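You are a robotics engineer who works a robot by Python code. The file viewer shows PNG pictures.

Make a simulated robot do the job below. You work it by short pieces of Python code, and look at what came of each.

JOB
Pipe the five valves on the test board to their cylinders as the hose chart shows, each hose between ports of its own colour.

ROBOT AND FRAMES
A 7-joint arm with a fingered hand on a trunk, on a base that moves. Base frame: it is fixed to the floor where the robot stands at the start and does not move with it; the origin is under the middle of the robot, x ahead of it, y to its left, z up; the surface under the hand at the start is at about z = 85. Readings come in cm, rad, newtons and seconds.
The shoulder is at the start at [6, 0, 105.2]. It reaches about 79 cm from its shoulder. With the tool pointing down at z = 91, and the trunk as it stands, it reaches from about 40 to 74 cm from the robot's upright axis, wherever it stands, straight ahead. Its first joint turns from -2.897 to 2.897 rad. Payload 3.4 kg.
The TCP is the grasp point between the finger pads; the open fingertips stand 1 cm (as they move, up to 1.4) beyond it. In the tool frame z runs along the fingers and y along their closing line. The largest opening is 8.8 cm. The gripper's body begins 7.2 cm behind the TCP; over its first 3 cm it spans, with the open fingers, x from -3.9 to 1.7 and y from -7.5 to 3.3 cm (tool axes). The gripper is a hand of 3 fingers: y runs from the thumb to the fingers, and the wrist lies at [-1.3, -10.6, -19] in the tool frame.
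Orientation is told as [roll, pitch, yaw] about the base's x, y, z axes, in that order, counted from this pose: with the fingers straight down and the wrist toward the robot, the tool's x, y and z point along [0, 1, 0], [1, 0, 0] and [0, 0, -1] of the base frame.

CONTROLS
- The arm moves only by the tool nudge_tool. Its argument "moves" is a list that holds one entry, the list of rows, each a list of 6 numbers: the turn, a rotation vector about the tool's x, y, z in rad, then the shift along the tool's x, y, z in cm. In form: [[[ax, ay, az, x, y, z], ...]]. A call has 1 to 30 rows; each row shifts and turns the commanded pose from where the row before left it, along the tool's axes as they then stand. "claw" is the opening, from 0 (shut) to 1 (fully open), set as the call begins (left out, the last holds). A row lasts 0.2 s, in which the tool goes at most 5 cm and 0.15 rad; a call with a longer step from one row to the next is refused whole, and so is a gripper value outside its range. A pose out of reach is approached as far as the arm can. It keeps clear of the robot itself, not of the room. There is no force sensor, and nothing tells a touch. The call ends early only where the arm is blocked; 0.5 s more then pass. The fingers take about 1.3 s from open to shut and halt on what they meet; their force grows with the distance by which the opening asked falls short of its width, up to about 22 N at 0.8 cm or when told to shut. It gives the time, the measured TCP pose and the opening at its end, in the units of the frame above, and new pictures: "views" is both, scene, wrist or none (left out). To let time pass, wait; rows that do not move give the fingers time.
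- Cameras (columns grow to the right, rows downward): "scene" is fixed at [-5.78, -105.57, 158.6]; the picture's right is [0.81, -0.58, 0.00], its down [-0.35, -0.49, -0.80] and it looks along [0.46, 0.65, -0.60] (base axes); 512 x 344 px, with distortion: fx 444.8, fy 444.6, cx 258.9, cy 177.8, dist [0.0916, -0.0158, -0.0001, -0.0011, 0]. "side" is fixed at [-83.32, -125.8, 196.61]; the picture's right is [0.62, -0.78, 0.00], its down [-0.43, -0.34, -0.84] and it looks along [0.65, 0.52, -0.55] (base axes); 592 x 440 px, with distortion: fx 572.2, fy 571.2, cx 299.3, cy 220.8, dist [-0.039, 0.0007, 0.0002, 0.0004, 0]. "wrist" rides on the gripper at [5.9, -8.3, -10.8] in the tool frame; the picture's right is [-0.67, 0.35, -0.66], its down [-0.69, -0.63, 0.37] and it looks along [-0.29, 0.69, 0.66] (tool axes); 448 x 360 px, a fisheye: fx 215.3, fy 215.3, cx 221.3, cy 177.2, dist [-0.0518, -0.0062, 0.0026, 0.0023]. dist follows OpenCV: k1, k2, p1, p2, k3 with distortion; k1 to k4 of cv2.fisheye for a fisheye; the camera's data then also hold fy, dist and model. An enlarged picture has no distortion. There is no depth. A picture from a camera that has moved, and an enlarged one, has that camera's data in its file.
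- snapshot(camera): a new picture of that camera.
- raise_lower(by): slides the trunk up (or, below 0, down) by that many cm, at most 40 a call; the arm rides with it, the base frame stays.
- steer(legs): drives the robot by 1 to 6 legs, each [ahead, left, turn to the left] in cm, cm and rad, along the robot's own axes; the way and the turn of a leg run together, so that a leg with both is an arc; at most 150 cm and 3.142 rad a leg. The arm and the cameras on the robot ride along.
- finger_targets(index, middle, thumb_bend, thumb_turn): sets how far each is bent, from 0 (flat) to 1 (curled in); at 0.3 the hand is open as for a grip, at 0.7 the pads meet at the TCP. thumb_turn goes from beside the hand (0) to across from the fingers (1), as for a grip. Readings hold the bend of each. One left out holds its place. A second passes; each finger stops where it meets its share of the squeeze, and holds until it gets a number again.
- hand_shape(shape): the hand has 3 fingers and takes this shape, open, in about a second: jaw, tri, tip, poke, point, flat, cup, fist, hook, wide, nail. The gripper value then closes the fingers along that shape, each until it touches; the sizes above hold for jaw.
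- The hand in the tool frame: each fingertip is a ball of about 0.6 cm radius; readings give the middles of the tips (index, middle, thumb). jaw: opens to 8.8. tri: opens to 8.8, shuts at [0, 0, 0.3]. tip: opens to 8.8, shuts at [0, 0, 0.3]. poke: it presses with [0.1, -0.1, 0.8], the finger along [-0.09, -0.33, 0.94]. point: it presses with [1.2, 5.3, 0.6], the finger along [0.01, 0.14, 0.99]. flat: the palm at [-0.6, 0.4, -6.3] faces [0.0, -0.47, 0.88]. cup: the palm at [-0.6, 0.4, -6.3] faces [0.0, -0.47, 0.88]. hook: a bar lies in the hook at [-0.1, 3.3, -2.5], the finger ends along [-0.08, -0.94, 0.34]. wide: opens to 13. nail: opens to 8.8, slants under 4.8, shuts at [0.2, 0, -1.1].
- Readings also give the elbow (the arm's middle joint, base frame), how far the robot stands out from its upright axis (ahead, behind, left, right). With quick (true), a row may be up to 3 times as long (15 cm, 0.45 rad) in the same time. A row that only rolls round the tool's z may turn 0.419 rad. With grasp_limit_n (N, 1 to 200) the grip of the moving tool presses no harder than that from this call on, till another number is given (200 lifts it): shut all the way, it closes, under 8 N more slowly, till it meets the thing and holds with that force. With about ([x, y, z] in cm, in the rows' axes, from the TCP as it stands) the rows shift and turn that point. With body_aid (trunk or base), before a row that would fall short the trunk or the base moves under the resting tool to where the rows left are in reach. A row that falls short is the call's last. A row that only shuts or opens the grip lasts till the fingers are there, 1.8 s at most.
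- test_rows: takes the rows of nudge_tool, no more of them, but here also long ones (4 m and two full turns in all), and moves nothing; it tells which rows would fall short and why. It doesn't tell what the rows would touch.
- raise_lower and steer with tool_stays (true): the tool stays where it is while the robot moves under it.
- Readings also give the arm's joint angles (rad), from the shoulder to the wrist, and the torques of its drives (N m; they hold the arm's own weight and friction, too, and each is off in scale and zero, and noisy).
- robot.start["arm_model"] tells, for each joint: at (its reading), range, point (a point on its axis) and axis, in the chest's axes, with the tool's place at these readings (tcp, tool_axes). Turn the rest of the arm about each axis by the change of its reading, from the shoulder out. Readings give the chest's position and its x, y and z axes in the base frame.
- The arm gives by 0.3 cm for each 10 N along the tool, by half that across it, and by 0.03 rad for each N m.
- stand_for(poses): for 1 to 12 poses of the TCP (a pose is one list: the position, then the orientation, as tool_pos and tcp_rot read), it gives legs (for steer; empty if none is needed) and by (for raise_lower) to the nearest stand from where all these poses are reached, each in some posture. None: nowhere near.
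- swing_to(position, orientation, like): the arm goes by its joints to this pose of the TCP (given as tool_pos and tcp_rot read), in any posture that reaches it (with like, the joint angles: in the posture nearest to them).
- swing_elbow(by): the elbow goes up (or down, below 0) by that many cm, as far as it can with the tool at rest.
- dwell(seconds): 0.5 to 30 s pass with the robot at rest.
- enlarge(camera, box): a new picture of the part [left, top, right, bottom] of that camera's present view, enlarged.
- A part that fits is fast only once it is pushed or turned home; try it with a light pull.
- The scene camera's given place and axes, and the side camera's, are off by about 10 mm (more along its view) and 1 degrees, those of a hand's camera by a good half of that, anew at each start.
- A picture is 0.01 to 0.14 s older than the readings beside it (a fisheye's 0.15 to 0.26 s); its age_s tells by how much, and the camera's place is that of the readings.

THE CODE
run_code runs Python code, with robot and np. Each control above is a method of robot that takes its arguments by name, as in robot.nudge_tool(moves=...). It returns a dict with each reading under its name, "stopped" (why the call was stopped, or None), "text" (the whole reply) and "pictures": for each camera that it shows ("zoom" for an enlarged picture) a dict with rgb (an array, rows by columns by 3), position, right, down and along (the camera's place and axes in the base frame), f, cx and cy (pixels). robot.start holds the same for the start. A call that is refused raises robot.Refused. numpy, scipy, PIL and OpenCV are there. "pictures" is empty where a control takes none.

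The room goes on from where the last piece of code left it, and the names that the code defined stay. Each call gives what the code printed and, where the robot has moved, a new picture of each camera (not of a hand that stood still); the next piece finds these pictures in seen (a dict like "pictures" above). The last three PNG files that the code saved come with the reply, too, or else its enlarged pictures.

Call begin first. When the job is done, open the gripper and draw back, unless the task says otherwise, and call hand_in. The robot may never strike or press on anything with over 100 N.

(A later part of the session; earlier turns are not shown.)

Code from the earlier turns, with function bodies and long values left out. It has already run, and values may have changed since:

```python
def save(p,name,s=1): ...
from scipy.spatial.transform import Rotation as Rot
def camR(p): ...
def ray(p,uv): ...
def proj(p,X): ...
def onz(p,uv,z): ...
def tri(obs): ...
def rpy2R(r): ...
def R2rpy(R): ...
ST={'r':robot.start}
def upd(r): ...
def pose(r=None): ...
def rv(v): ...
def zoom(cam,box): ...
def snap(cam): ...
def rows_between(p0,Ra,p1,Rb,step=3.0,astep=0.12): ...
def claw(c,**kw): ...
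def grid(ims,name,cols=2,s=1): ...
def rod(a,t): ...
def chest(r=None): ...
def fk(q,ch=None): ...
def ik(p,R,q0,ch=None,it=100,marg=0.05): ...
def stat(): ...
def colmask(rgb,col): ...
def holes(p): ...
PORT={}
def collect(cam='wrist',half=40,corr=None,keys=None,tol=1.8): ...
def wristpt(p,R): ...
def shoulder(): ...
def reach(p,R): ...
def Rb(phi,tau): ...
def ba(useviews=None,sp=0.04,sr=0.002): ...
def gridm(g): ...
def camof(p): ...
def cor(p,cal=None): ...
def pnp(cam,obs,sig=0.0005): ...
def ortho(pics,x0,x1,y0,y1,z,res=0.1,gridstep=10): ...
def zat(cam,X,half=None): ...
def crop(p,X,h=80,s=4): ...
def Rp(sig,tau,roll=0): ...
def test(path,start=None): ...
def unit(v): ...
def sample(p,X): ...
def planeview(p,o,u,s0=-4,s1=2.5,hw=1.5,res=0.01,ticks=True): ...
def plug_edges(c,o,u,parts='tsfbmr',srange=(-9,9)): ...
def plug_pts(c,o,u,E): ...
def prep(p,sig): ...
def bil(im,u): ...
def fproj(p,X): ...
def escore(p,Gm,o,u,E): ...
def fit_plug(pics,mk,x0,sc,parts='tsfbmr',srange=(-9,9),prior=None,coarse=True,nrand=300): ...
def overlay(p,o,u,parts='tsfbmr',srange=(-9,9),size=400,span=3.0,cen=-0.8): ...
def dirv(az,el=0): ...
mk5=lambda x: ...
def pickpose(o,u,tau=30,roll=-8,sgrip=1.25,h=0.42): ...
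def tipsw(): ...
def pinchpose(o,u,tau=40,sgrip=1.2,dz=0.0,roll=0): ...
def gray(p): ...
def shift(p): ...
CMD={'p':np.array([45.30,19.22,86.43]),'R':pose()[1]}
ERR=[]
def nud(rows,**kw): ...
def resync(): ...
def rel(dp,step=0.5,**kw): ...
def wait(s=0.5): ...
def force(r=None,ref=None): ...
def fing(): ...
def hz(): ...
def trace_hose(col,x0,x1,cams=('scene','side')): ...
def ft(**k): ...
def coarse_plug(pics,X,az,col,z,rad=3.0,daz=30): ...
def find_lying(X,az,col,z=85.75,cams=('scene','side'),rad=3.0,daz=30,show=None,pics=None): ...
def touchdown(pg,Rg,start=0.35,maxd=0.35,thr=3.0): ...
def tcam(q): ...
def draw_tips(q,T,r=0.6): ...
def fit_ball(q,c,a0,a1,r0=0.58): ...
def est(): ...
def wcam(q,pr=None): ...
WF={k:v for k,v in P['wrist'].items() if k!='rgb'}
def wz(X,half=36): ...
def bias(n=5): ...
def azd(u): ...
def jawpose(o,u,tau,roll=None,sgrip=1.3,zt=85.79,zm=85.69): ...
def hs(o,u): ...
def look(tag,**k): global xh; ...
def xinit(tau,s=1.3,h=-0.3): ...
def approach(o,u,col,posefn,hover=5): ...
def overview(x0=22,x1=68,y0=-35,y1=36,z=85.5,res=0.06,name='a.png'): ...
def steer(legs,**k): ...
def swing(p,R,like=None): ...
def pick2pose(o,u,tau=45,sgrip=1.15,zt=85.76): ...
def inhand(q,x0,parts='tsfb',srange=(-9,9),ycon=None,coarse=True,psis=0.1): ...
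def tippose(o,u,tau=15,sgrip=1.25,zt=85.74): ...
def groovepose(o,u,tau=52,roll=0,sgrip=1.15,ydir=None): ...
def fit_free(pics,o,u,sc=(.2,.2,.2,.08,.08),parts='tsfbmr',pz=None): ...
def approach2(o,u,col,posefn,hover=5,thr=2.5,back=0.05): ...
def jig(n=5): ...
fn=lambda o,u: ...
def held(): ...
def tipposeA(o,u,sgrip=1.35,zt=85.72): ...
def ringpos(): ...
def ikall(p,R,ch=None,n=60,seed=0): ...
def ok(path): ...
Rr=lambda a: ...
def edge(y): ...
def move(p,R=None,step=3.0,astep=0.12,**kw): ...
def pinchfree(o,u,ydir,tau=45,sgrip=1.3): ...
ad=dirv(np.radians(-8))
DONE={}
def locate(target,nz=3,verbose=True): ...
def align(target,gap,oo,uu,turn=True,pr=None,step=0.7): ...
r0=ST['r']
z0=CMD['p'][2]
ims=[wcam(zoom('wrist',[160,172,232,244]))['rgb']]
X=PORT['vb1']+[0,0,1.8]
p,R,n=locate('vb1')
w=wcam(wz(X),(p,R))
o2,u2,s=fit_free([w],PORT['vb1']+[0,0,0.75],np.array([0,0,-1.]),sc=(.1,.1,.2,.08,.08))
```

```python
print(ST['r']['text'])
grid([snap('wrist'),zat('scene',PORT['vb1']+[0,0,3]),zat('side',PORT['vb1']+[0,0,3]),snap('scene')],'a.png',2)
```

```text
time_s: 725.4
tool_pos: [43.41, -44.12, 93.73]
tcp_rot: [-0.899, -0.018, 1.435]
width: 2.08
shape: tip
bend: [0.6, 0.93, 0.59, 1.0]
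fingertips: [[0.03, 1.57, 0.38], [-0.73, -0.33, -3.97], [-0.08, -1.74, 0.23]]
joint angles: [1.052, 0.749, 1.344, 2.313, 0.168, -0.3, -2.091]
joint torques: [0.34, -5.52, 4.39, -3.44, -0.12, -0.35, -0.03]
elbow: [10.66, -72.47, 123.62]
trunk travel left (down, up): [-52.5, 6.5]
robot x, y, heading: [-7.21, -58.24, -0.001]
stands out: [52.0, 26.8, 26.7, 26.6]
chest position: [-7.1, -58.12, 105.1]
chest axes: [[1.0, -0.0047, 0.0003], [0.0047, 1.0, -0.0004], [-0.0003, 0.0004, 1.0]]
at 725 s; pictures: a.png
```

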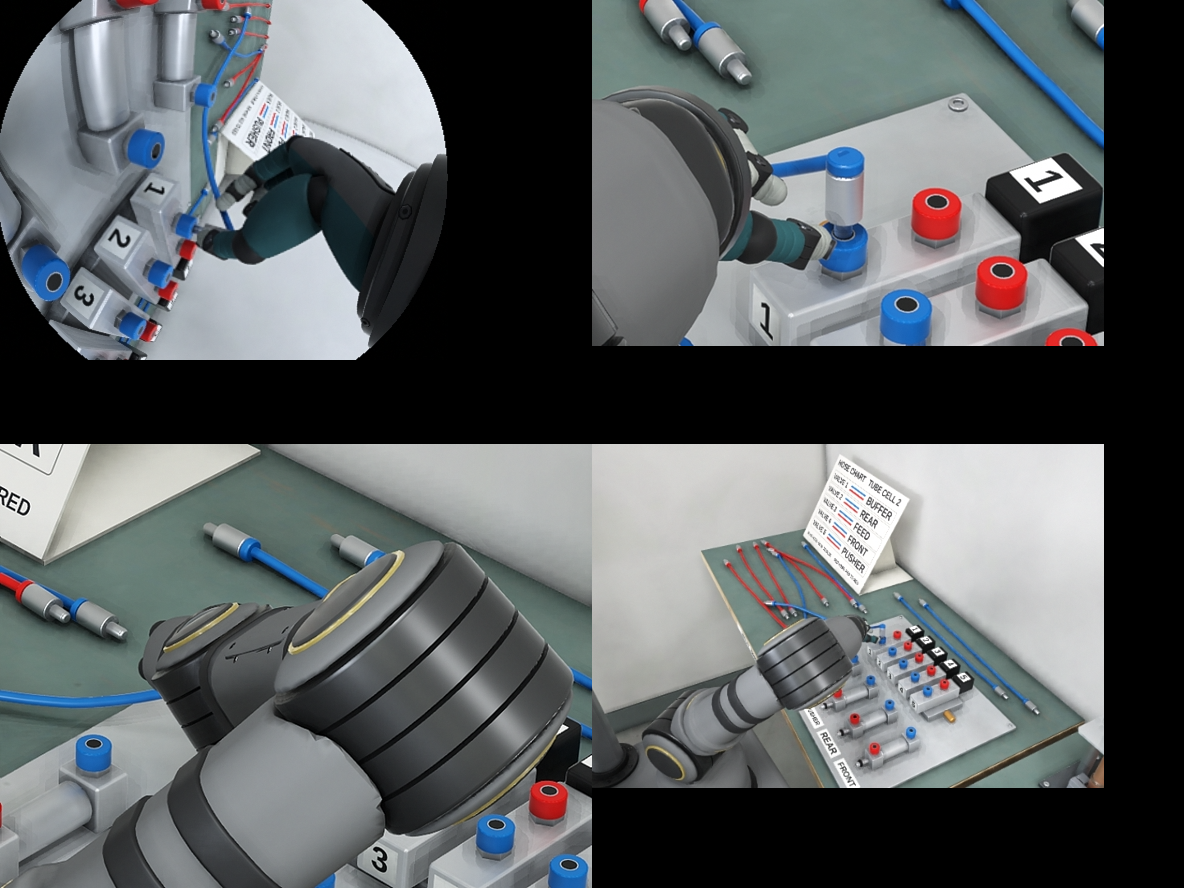

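```python
rel(-1.5*ad,step=0.7)
rel([0,0,3.4],step=1.2)
claw(0.0,grasp_limit_n=12); wait()
stat(); print(ST['r']['fingertips'], tipsw())
m=np.array(ST['r']['fingertips'])[[0,2]].mean(0); print(m)
p,R,n=locate('vb2')
top=PORT['vb1']+[0,0,3.45]
pn=top+[0,0,0.6+0.7]-R@m
move(CMD['p']+pn-p,step=1.5); wait()
grid([wz(top),zat('scene',PORT['vb1']+[0,0,3])],'a.png',2)
print(tipsw())
```

```text
t 729.6 p [41.96, -44.05, 97.04] rot [-0.9, -0.018, 1.435] w 0.0 q [1.21, 0.621, 1.527, 2.356, 0.223, -0.225, -2.019] el [7.49, -71.07, 126.16] base [-7.21, -58.24, -0.001] tr [-52.5, 6.5]
[[0.19, 0.09, 0.28], [-0.64, -0.3, -4.48], [-0.18, -0.6, 0.15]] [[ 42.07 -43.97  96.72]
 [ 38.83 -43.98 100.32]
 [ 42.11 -44.68  97.08]]
[ 0.01 -0.26  0.22]
  locate ['vr2', 'vr1', 'vb2', 'vr3', 'vb3'] d [ 0.17 -0.04 -0.  ] rot mrad [-0.57 -2.02 -0.53] res 0.3
[[ 45.92 -44.29  96.39]
 [ 42.37 -44.18 100.25]
 [ 45.99 -44.77  96.68]]
at 731 s; pictures: scene, wrist, side, a.png
```

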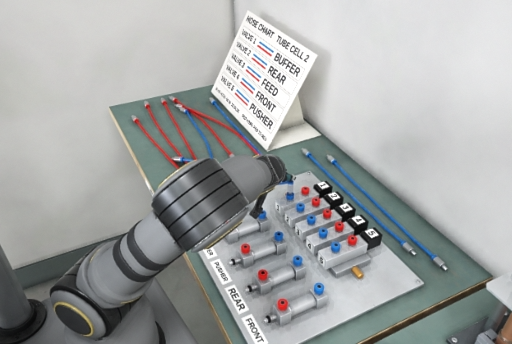

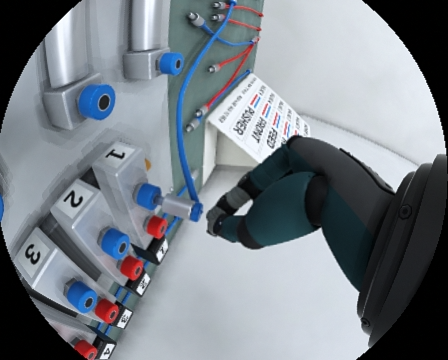

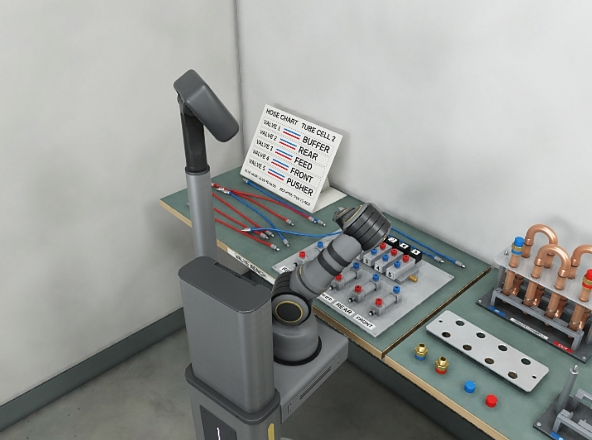

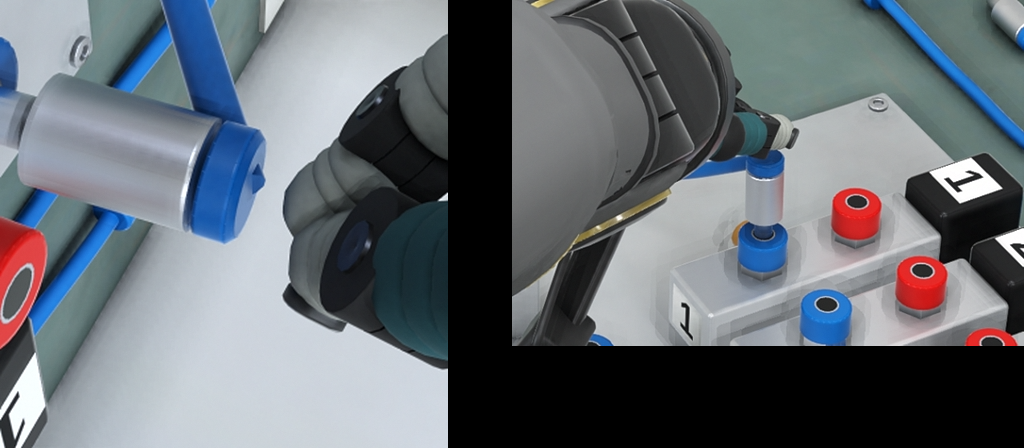

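```python
rel([0,-0.15,-0.1]); ra=rel([0,0,-0.1]); rb_=rel([0,0,-0.1])
r0={'joint torques':np.mean([ra['joint torques'],rb_['joint torques']],0)}
log=[];ims=[]
for i in range(14):
    r=rel([0,0,-0.15]); F=force(r,r0); T=np.array(r['fingertips'])
    print(i,'cmd %.2f'%CMD['p'][2],'meas',r['tool_pos'],'F',F.round(1),'tipz',tipsw()[[0,2],2])
    if i in (3,6,9): ims.append(wz(PORT['vb1']+[0,0,1.8]))
    if F[2]>22: break
ims+= [wz(PORT['vb1']+[0,0,1.8]),zat('scene',PORT['vb1']+[0,0,3])]
grid(ims,'a.png',3)
```

```text
0 cmd 96.29 meas [45.94, -44.42, 96.34] F [-2.6 -1.2  2.4] tipz [96.02 96.35]
1 cmd 96.14 meas [45.92, -44.38, 96.29] F [0.8 0.4 1.9] tipz [95.97 96.3 ]
2 cmd 95.99 meas [45.79, -44.45, 96.21] F [3.9 3.3 3.1] tipz [95.89 96.17]
3 cmd 95.84 meas [45.85, -44.43, 96.07] F [5.  3.4 3.3] tipz [95.75 96.13]
4 cmd 95.69 meas [45.84, -44.43, 96.05] F [-1.8  0.1 12.1] tipz [95.73 96.11]
5 cmd 95.54 meas [45.85, -44.41, 96.02] F [-2.1 -0.1 15.8] tipz [95.7  96.08]
6 cmd 95.39 meas [45.69, -44.37, 95.97] F [-2.5  0.4 22.5] tipz [95.65 96.03]
at 736 s; pictures: scene, wrist, side, a.png
```

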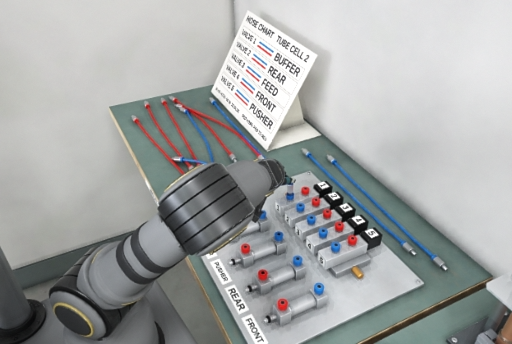

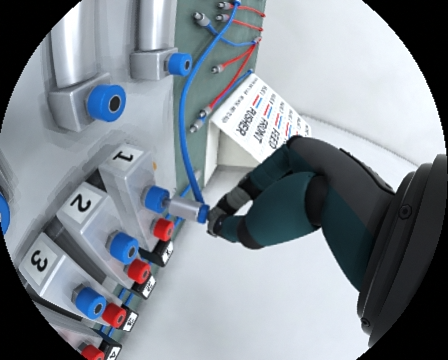

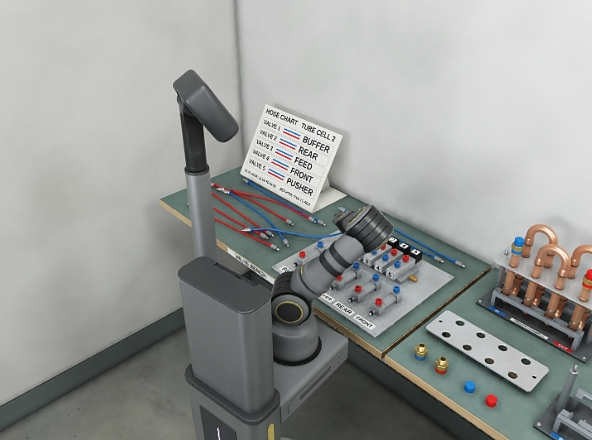

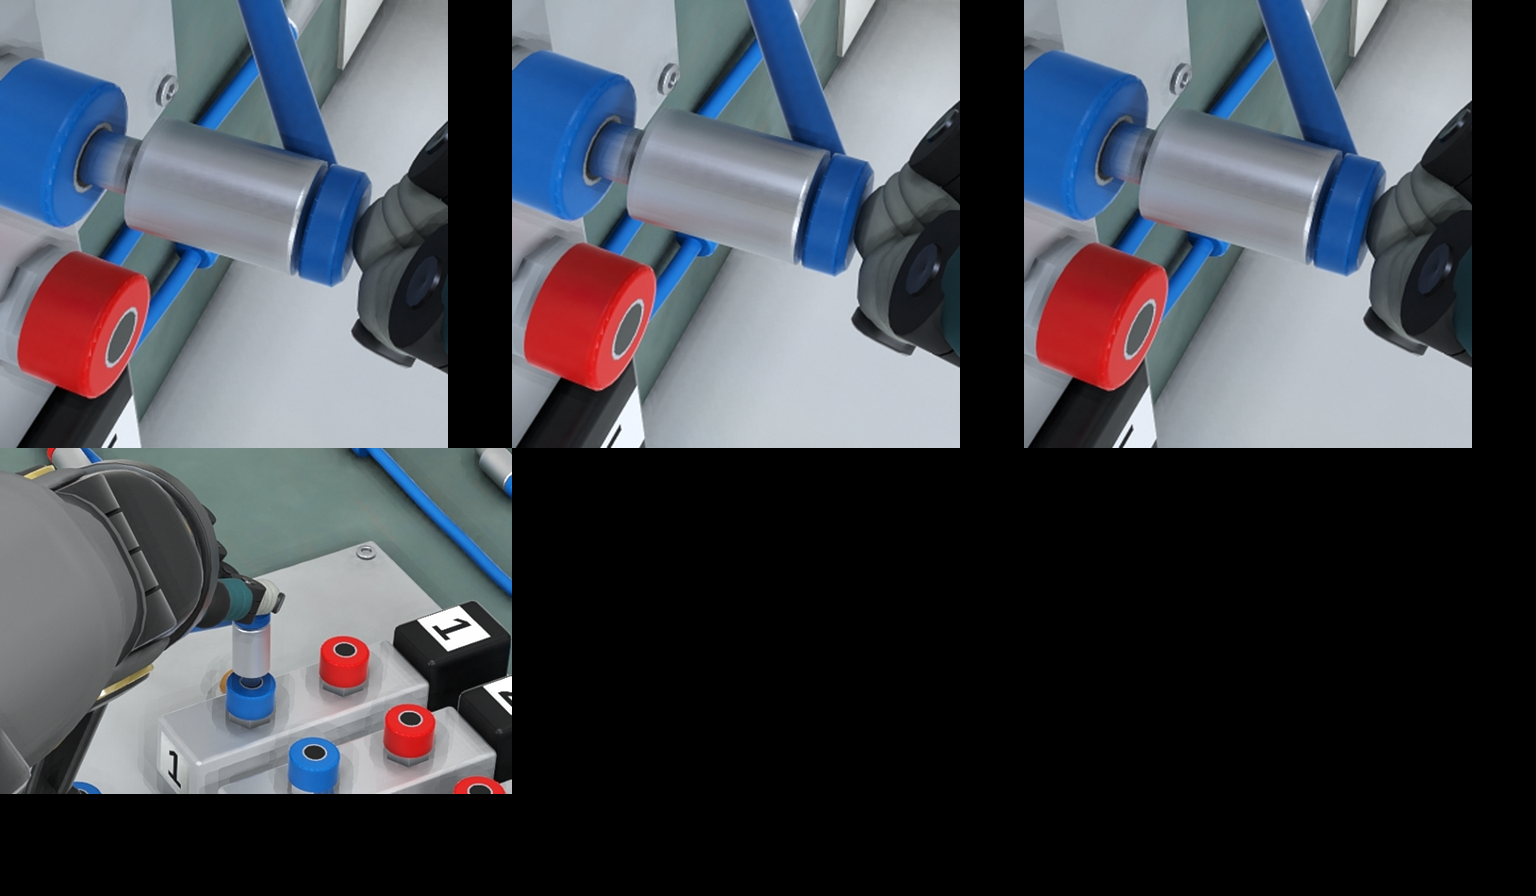

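```python
ims=[]
for i in range(10):
    r=rel([0,0,-0.1]); F=force(r,r0); T=np.array(r['fingertips'])
    print(i,'cmd %.2f'%CMD['p'][2],'meas',r['tool_pos'],'F',F.round(1),'tipz',tipsw()[[0,2],2],T[0])
    if i in (1,3,5): ims.append(wz(PORT['vb1']+[0,0,1.8]))
    if F[2]>38 or r['bad']: break
ims+= [wz(PORT['vb1']+[0,0,1.8]),zat('scene',PORT['vb1']+[0,0,3])]
grid(ims,'a.png',3)
```

```text
0 cmd 95.29 meas [45.69, -44.37, 95.96] F [-1.9  0.4 23.2] tipz [95.64 96.03] [0.19 0.09 0.28]
1 cmd 95.19 meas [45.69, -44.35, 95.96] F [-2.2  0.5 25.6] tipz [95.64 96.03] [0.19 0.09 0.28]
2 cmd 95.09 meas [45.64, -44.39, 95.93] F [ 4.3  4.3 25.2] tipz [95.63 95.94] [0.18 0.19 0.27]
OFF/STOPPED: None [-0.13  0.08  1.02] [ 0.   -0.02  0.  ] []
3 cmd 96.01 meas [45.63, -44.4, 96.01] F [-2.3  0.6 32.5] tipz [95.69 96.02] [0.17 0.06 0.3 ]
at 738 s; pictures: scene, wrist, side, a.png
```

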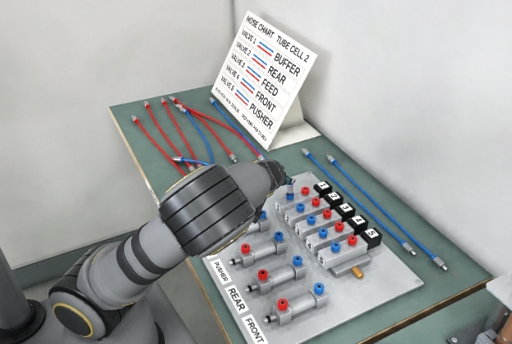

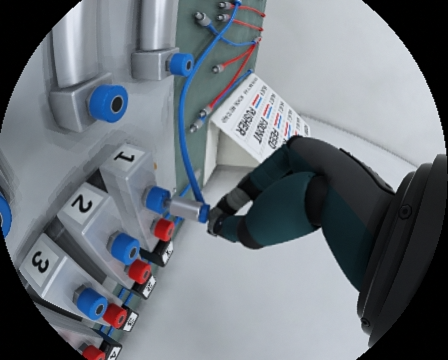

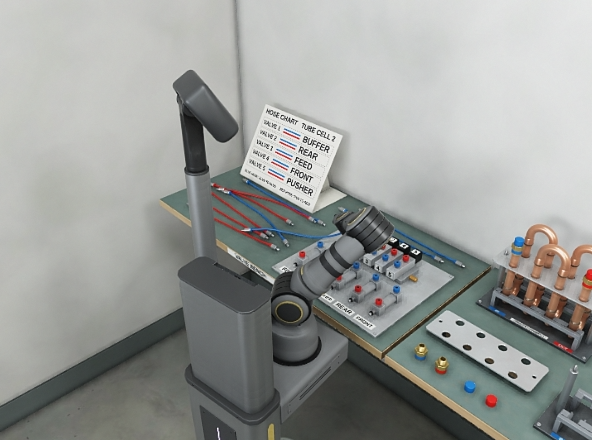

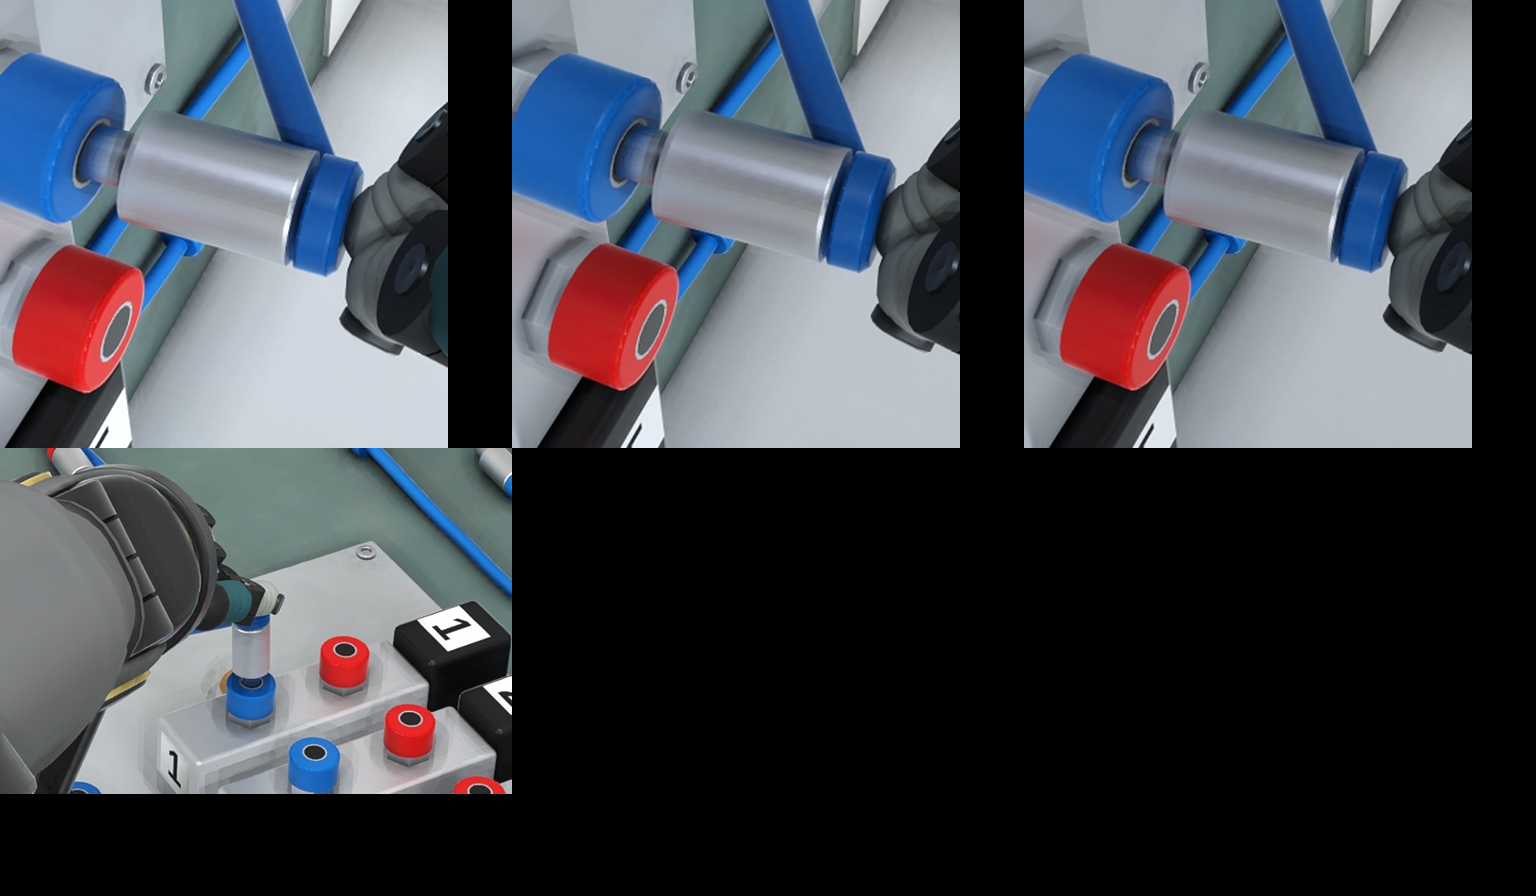

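```python
def standfit(key,gap=0.6,show=None,nrep=1):
    pr=locate('vb2' if key=='vb1' else key)
    X=PORT[key]+[0,0,1.6]
    u=proj(wcam(WF),X); u=np.clip(u,36,[412,324]); w=wcam(zoom('wrist',[u[0]-36,u[1]-36,u[0]+36,u[1]+36]),pr[:2])
    s=zat('scene',X)
    return w,s
w,s=standfit('vb1')
print(fit_free([w],PORT['vb1']+[0,0,0.6],np.array([0,0,-1.])))
A=[overlay(w,PORT['vb1']+[0,0,0.6],np.array([0,0,-1.]),size=448),overlay(s,PORT['vb1']+[0,0,0.6],np.array([0,0,-1.]),size=448)]
grid(A,'a.png',2)
```

```text
  locate ['vr2', 'vb2', 'vr1', 'vr3', 'vb3'] d [ 0.22 -0.01 -0.12] rot mrad [-1.97 -1.01  0.03] res 0.3
(array([ 46.12, -44.5 ,  92.43]), array([ 0.04, -0.07, -1.  ]), np.float64(0.3908394233888642))
at 738 s; pictures: a.png
```

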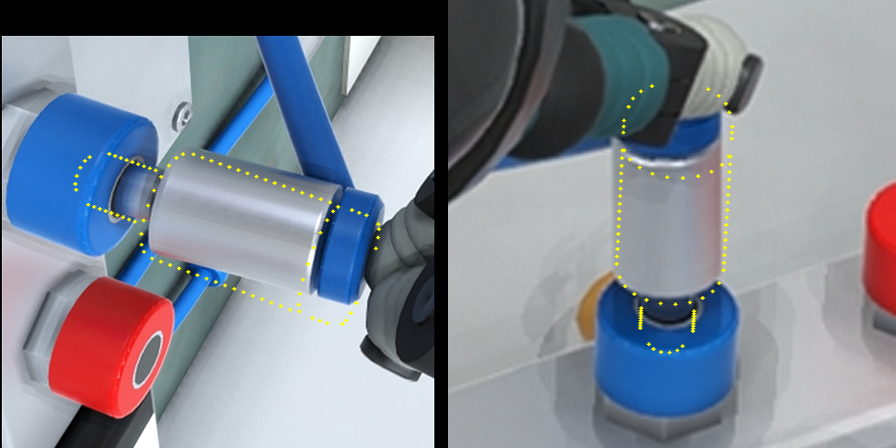

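```python
CMD['p']=np.array([45.76,-44.48,94.99]); CMD['R']=rv([0,0.02,0])@CMD['R']
TOL={'p':2.0}
def nud(rows,**kw):
    r=robot.nudge_tool(moves=[rows],**kw); upd(r)
    p,R=CMD['p'].copy(),CMD['R'].copy()
    for w in rows: p=p+R@np.array(w[3:]); R=R@rv(w[:3])
    CMD['p'],CMD['R']=p,R
    pm,Rm=pose(); ea=Rot.from_matrix(Rm@R.T).as_rotvec(); ERR.append(np.r_[pm-p,ea])
    r['bad']=False
    if r['stopped'] or np.linalg.norm(pm-p)>TOL['p'] or np.linalg.norm(ea)>0.08:
        print('OFF/STOPPED:',r['stopped'],pm-p,ea,[l for l in r['text'].split('\n') if ':' not in l or 'short' in l]); r['bad']=True; resync()
    return r
def est():
    e=np.mean(ERR[-5:],0) if ERR else np.zeros(6)
    p=CMD['p']+e[:3]
    if np.linalg.norm(p-pose()[0])>0.25: p=pose()[0]
    return p,pose()[1]
def standfit(key,gap=0.6,ref=None,verbose=True,u0=(0,0,-1.)):
    DONE[key]=1
    pr=locate(ref or key,verbose=False)
    X=PORT[key]+[0,0,1.6]
    u=proj(wcam(WF),X); u=np.clip(u,36,[412,324]); w=wcam(zoom('wrist',[u[0]-36,u[1]-36,u[0]+36,u[1]+36]),pr[:2])
    P0=PORT[key]
    def mk(x):
        u=unit(np.array([-x[1],-x[2],-1.])); return P0+np.r_[x[3:5],0]-u*x[0],u
    x,s=fit_plug([w],mk,[gap,0,0,0,0],[.25,.06,.06,.03,.03],'sfbmr',prior=lambda x:0.5*((x[3]/0.04)**2+(x[4]/0.04)**2)+0.5*((x[1]/0.15)**2+(x[2]/0.15)**2),nrand=300)
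    o,u=mk(x)
    if verbose: print('  gap %.2f lean(deg) x %.1f y %.1f off'%(x[0],np.degrees(x[1]),np.degrees(x[2])),x[3:],'score %.2f'%s)
    return x,overlay(w,o,u,size=400)
ims=[]
r=rel([0,0,0.7]); print(force(r,r0),r['tool_pos']); x,im=standfit('vb1'); ims.append(im)
for i in range(3):
    r=rel([0.08,-0.1,0]); print(force(r,r0),r['tool_pos']); x,im=standfit('vb1',x[0]); ims.append(im)
grid(ims,'a.png',4)
```

```text
[4.04 2.44 7.34] [45.75, -44.4, 95.81]
  gap 0.61 lean(deg) x -2.3 y 3.8 off [0.01 0.01] score 0.40
[0.56 1.49 7.55] [45.86, -44.52, 96.01]
  gap 0.61 lean(deg) x -1.2 y 2.6 off [0.01 0.01] score 0.40
[-1.93  0.34 11.61] [45.87, -44.47, 95.91]
  gap 0.61 lean(deg) x -0.4 y 0.9 off [0.   0.02] score 0.40
[-0.76  1.53  7.43] [45.92, -44.68, 96.03]
  gap 0.60 lean(deg) x 1.2 y -1.8 off [ 0.01 -0.01] score 0.40
at 745 s; pictures: scene, wrist, side, a.png
```

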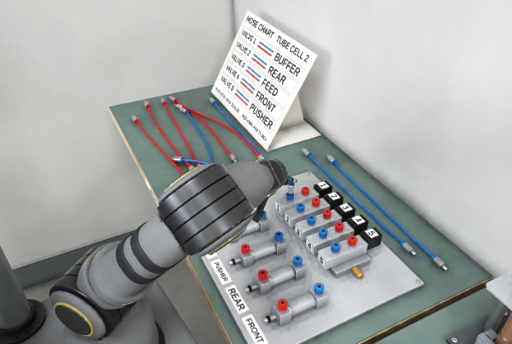

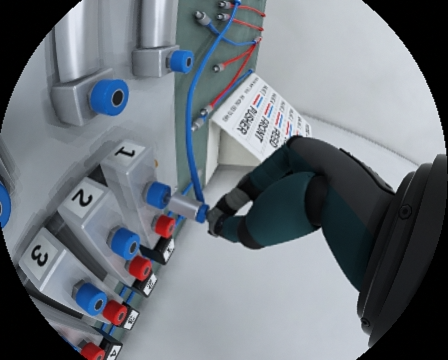

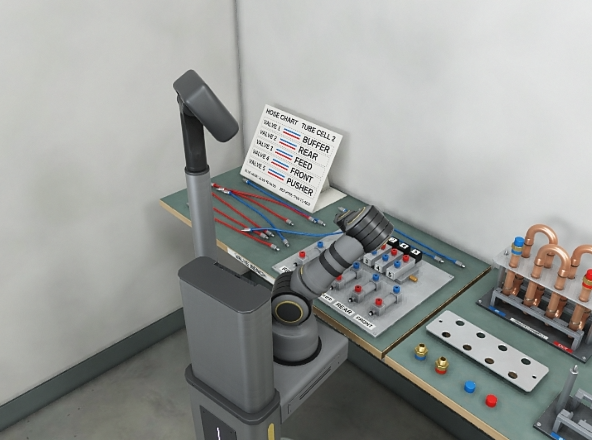

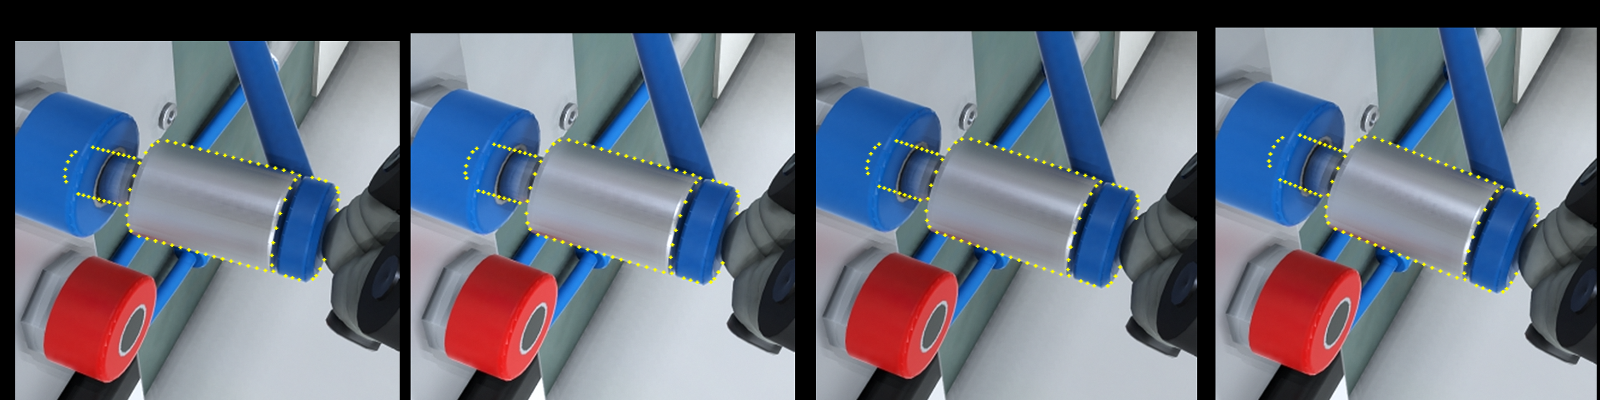

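```python
ims=[]
r=rel([-0.04,0.05,0]); 
for i in range(3):
    r=rel([0.03,0,-0.2]); print(force(r,r0).round(1),r['tool_pos']); x,im=standfit('vb1',x[0]); 
    if x[0]<0.3: break
ims.append(im)
if x[0]>0.3:
  for d in ([0.2,0.1,0],[-0.4,-0.2,0],[0.2,0.1,0],[-0.08,0.15,0],[0.16,-0.3,0],[-0.08,0.15,0]):
    r=rel(d); print(d,force(r,r0).round(1),r['tool_pos']); x,im=standfit('vb1',x[0]); ims.append(im)
    if x[0]<0.3: break
grid(ims,'a.png',4)
```

```text
[ 4.1  4.1 10.7] [45.95, -44.63, 95.99]
  gap 0.59 lean(deg) x 1.0 y -1.5 off [ 0.02 -0.  ] score 0.39
[-1.5  0.9 20.9] [45.95, -44.72, 95.96]
  gap 0.58 lean(deg) x 1.3 y -1.0 off [ 0.02 -0.02] score 0.39
[-2.5  1.2 24.5] [45.97, -44.74, 95.93]
  gap 0.55 lean(deg) x 2.3 y -1.0 off [ 0.01 -0.02] score 0.39
[0.2, 0.1, 0] [-3.5  0.3 24.4] [46.25, -44.47, 95.86]
  gap 0.51 lean(deg) x 3.0 y -0.5 off [ 0.03 -0.03] score 0.38
[-0.4, -0.2, 0] [ 0.3  2.8 15. ] [45.89, -44.68, 95.6]
  gap 0.39 lean(deg) x -0.4 y -2.3 off [ 0.01 -0.02] score 0.40
[0.2, 0.1, 0] [ 0.2  3.3 12.3] [45.88, -44.65, 95.54]
  gap 0.16 lean(deg) x -1.5 y -4.7 off [ 0.01 -0.04] score 0.38
at 758 s; pictures: scene, wrist, side, a.png
```

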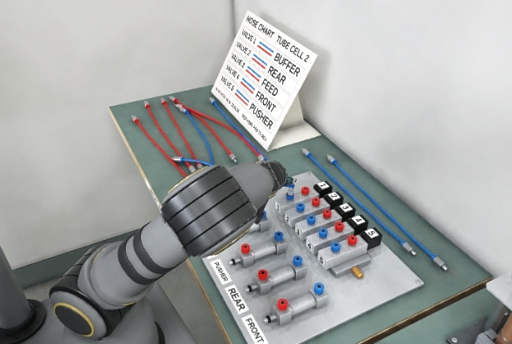

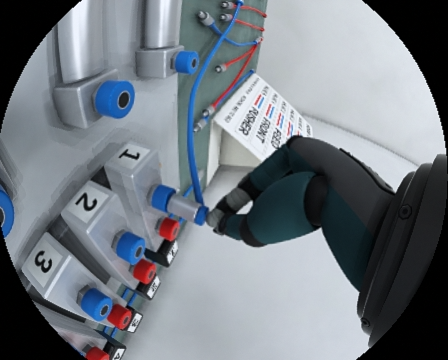

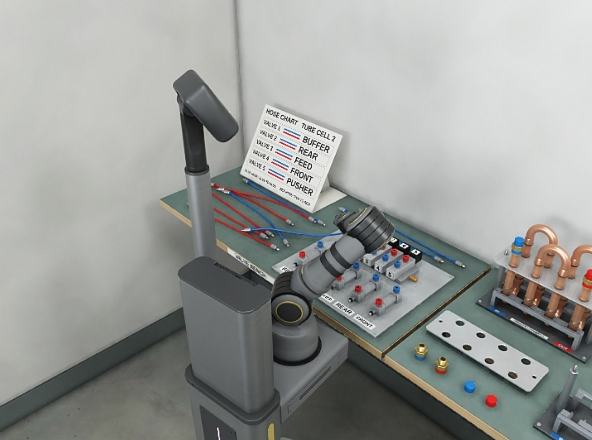

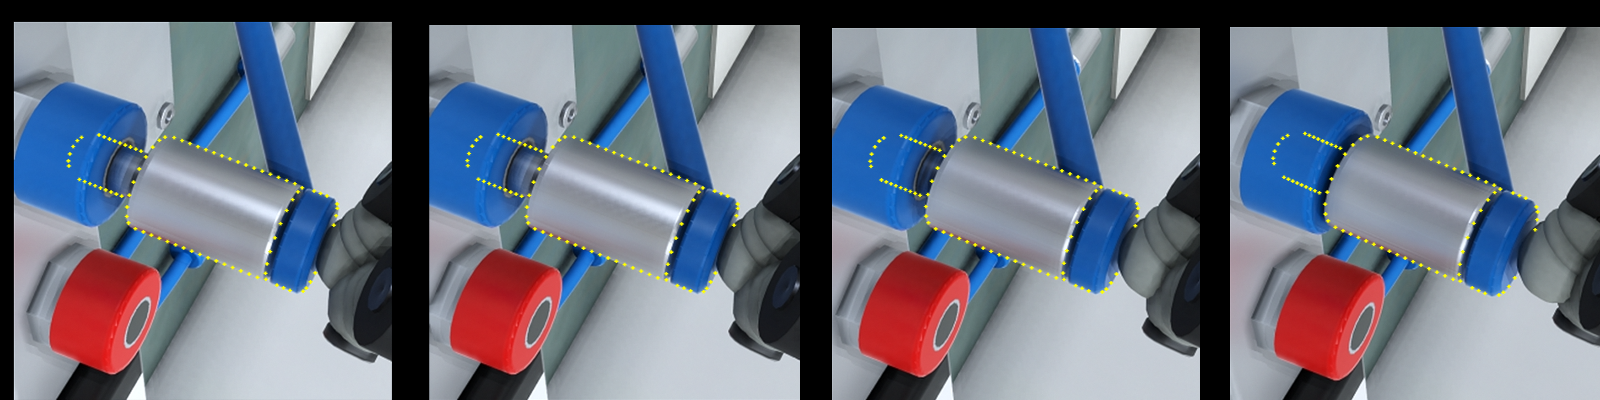

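```python
ims=[]
for d in ([0.03,0.12,-0.2],[0.03,0.1,-0.2],[0.12,0.05,-0.1],[-0.24,-0.1,0],[0.12,0.05,0],[0,0.12,0],[0,-0.24,0],[0,0.12,0]):
    r=rel(d); print(d,force(r,r0).round(1),r['tool_pos'],r['fingertips']); x,im=standfit('vb1',x[0]); ims.append(im)
grid(ims,'a.png',4)
```

```text
[0.03, 0.12, -0.2] [-2.2  2.2 17.7] [46.03, -44.45, 95.41] [[0.17, -0.26, 0.12], [-0.63, -0.22, -4.89], [-0.62, -0.05, 0.18]]
  gap 0.06 lean(deg) x -0.4 y -4.3 off [ 0.02 -0.01] score 0.34
[0.03, 0.1, -0.2] [ 0.9  3.4 22.7] [46.15, -44.34, 95.32] [[0.17, -0.26, 0.12], [-0.63, -0.22, -4.89], [-0.62, -0.05, 0.18]]
  gap 0.03 lean(deg) x -0.7 y -1.9 off [ 0.02 -0.04] score 0.34
[0.12, 0.05, -0.1] [-1.8  3.7 23.6] [45.96, -44.3, 95.31] [[0.34, -0.41, 0.13], [-0.63, -0.22, -4.89], [-0.62, -0.05, 0.18]]
  gap 0.00 lean(deg) x -0.7 y -1.7 off [ 0.02 -0.04] score 0.34
[-0.24, -0.1, 0] [ 8.9  9.1 18.8] [46.01, -44.45, 95.28] [[0.34, -0.41, 0.13], [-0.63, -0.22, -4.89], [-0.59, 0.02, -0.01]]
  gap 0.00 lean(deg) x -2.0 y -1.8 off [ 0.01 -0.03] score 0.34
[0.12, 0.05, 0] [ 0.6  5.5 22.5] [46.01, -44.41, 95.28] [[0.34, -0.41, 0.13], [-0.63, -0.22, -4.89], [-0.59, 0.02, -0.01]]
  gap 0.00 lean(deg) x -2.3 y -1.6 off [ 0.   -0.03] score 0.35
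[0, 0.12, 0] [ 1.3  4.8 22.4] [46.08, -44.14, 95.35] [[0.34, -0.41, 0.13], [-0.63, -0.22, -4.89], [-0.59, 0.02, -0.01]]
  gap -0.00 lean(deg) x -2.1 y -1.3 off [ 0.01 -0.03] score 0.34
[0, -0.24, 0] [ 3.5 10.3 20.4] [46.07, -44.16, 95.35] [[0.34, -0.41, 0.13], [-0.63, -0.22, -4.89], [-0.59, 0.02, -0.01]]
  gap 0.01 lean(deg) x -2.3 y -1.8 off [-0.01 -0.02] score 0.35
[0, 0.12, 0] [ 3.6  9.2 20.5] [46.08, -44.18, 95.35] [[0.34, -0.41, 0.13], [-0.63, -0.22, -4.89], [-0.59, 0.02, -0.01]]
  gap -0.00 lean(deg) x -2.1 y -1.9 off [ 0.01 -0.02] score 0.35
at 773 s; pictures: scene, wrist, side, a.png
```

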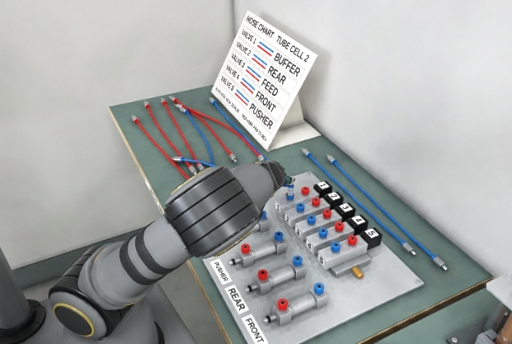

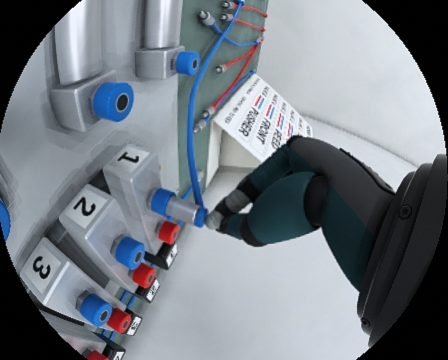

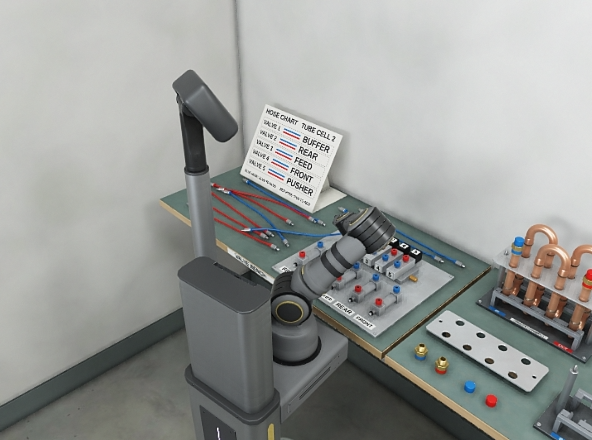

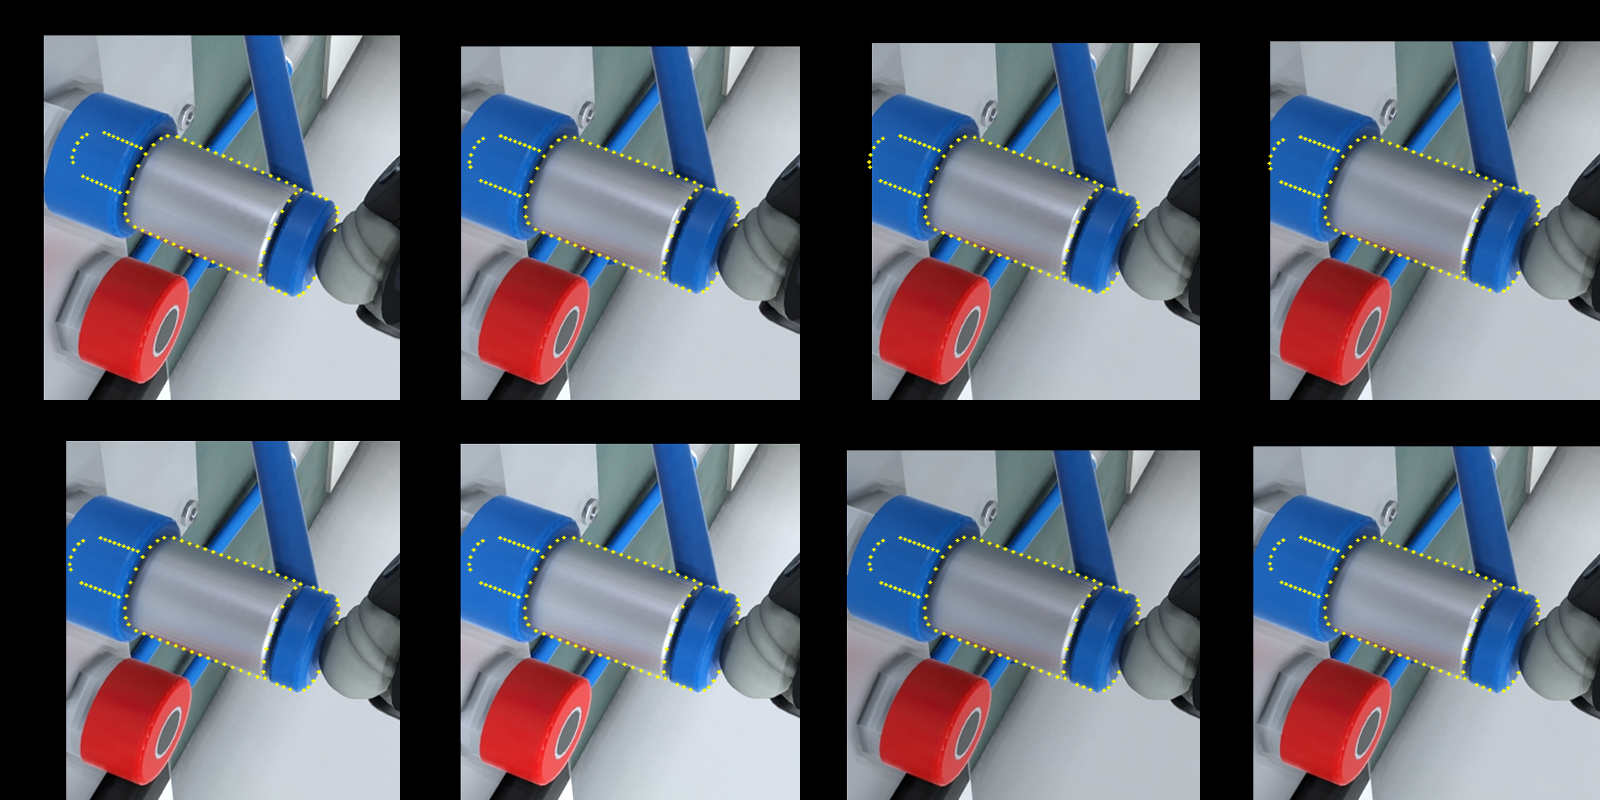

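```python
ims=[]
rel([0,0,1.0]); rel([0,0,1.2]); wait(); x,im=standfit('vb1',0); ims.append(im)
claw(0.27); 
R=Rb(-8,39); 
pn=PORT['vb1']+[0,0,1.2]-R@np.array([0.02,-0.05,0.28])-[0.2,0,0]
move(pn-3.5*ad+[0,0,3.5],R,step=1.5); move(pn-3.5*ad+[0,0,0.0],R,step=1.5); move(pn-1.5*ad,R,step=1); wait()
p,Rr,n=locate('vb2'); pn2=PORT['vb1']+[0,0,1.2]-R@np.array([0.02,-0.05,0.28])
move(CMD['p']+pn2-p,step=0.7); 
claw(0.0,grasp_limit_n=12); ra=wait(); print(ra['width'],ra['fingertips']); ims.append(wz(PORT['vb1']+[0,0,1.5]))
r0=rel([0,0,0.05])
for i in range(4):
    r=rel([0,0,0.12]); print(force(r,r0).round(1),r['tool_pos'],r['width'])
ims.append(wz(PORT['vb1']+[0,0,1.5]))
claw(0.27); move(CMD['p']-3*ad,step=1); wait(); x,im=standfit('vb1',0); ims.append(im)
grid(ims,'a.png',4)
```

```text
gap 0.05 lean(deg) x -3.1 y -2.5 off [-0.01 -0.01] score 0.34
  locate ['vb3', 'cb2'] d [0.17 0.01 0.  ] rot mrad [ 2.07  1.28 -1.06] res 0.1
0.49 [[-0.02, 0.9, 0.37], [-0.6, -0.29, -4.68], [0.02, -1.21, 0.35]]
[-1.4 -0.6 -1. ] [45.77, -44.47, 93.27] 0.49
[ 1.4  0.2 -3.6] [45.75, -44.53, 93.21] 0.49
[-1.5 -1.  -5.1] [45.84, -44.56, 93.37] 0.48
[-1.4 -2.5 -8.4] [45.79, -44.51, 93.53] 0.48
  gap -0.06 lean(deg) x 3.1 y 2.8 off [ 0.   -0.01] score 0.17
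at 793 s; pictures: scene, wrist, side, a.png
```

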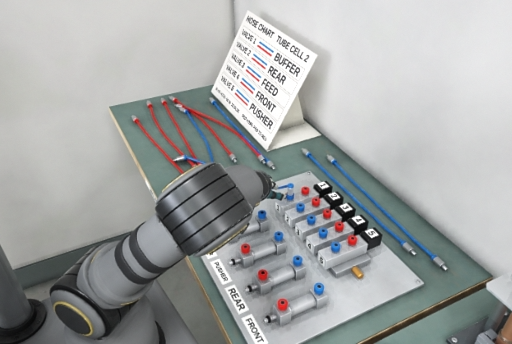

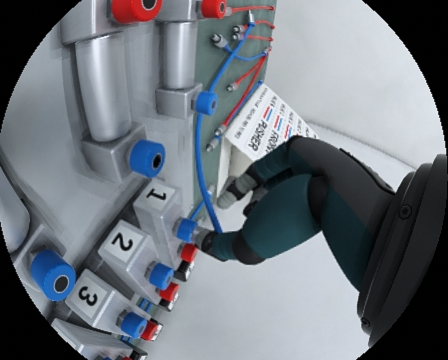

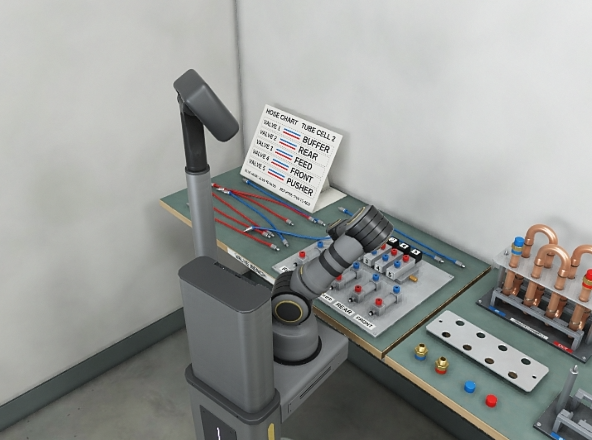

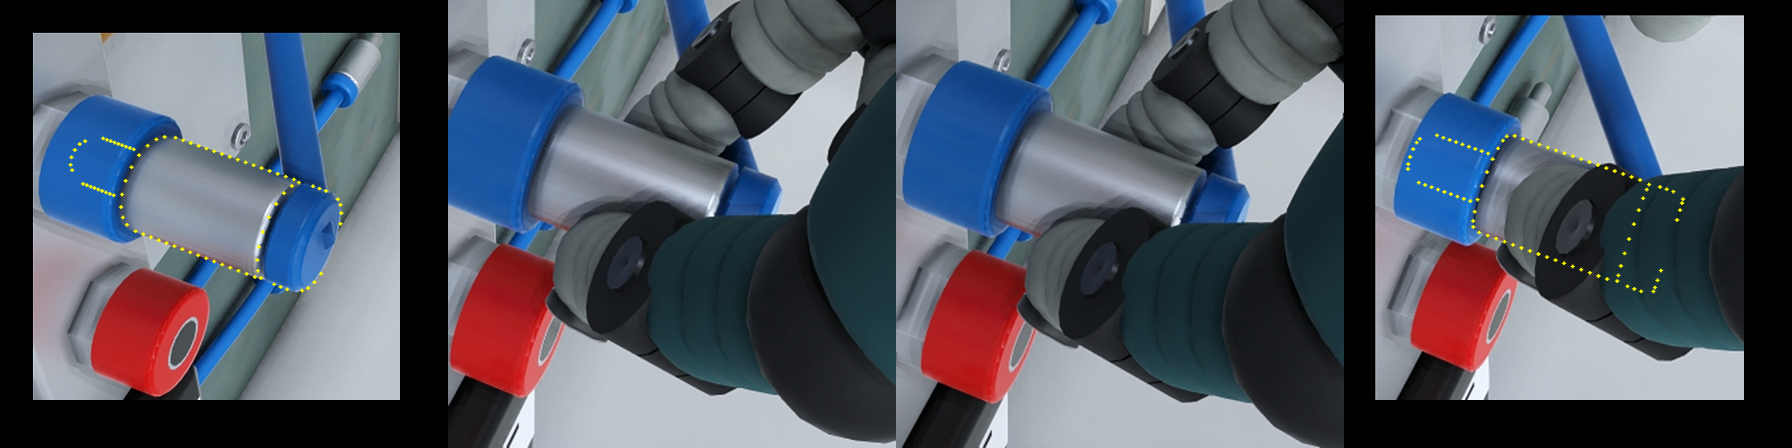

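```python
move(CMD['p']-1.5*ad+[0,0,1.5],step=1)
ok([(CMD['p']-4*ad+[0,0,16],CMD['R'])])
move(CMD['p']-4*ad+[0,0,16],step=3); stat()
steer([[0,50,0]])
stat()
overview()
grid([zat('side',np.array([40,-25,90.]),90),zat('scene',np.array([40,-25,90.]),70)],'b.png',2)
```

```text
t 795.9 p [37.35, -43.16, 111.23] rot [-0.89, 0.004, 1.433] w 2.34 q [2.14, 0.476, 2.564, 2.264, 0.016, 0.264, -1.433] el [-4.67, -67.23, 129.7] base [-7.21, -58.24, -0.001] tr [-52.5, 6.5]
base [-6.87, -8.03, -0.006] None
t 799.1 p [37.59, 6.62, 111.26] rot [-0.89, 0.004, 1.431] w 2.34 q [2.138, 0.476, 2.564, 2.265, 0.017, 0.264, -1.435] el [-4.31, -16.98, 129.67] base [-6.87, -8.03, -0.006] tr [-52.4, 6.6]
at 799 s; pictures: scene, wrist, side, a.png, b.png
```

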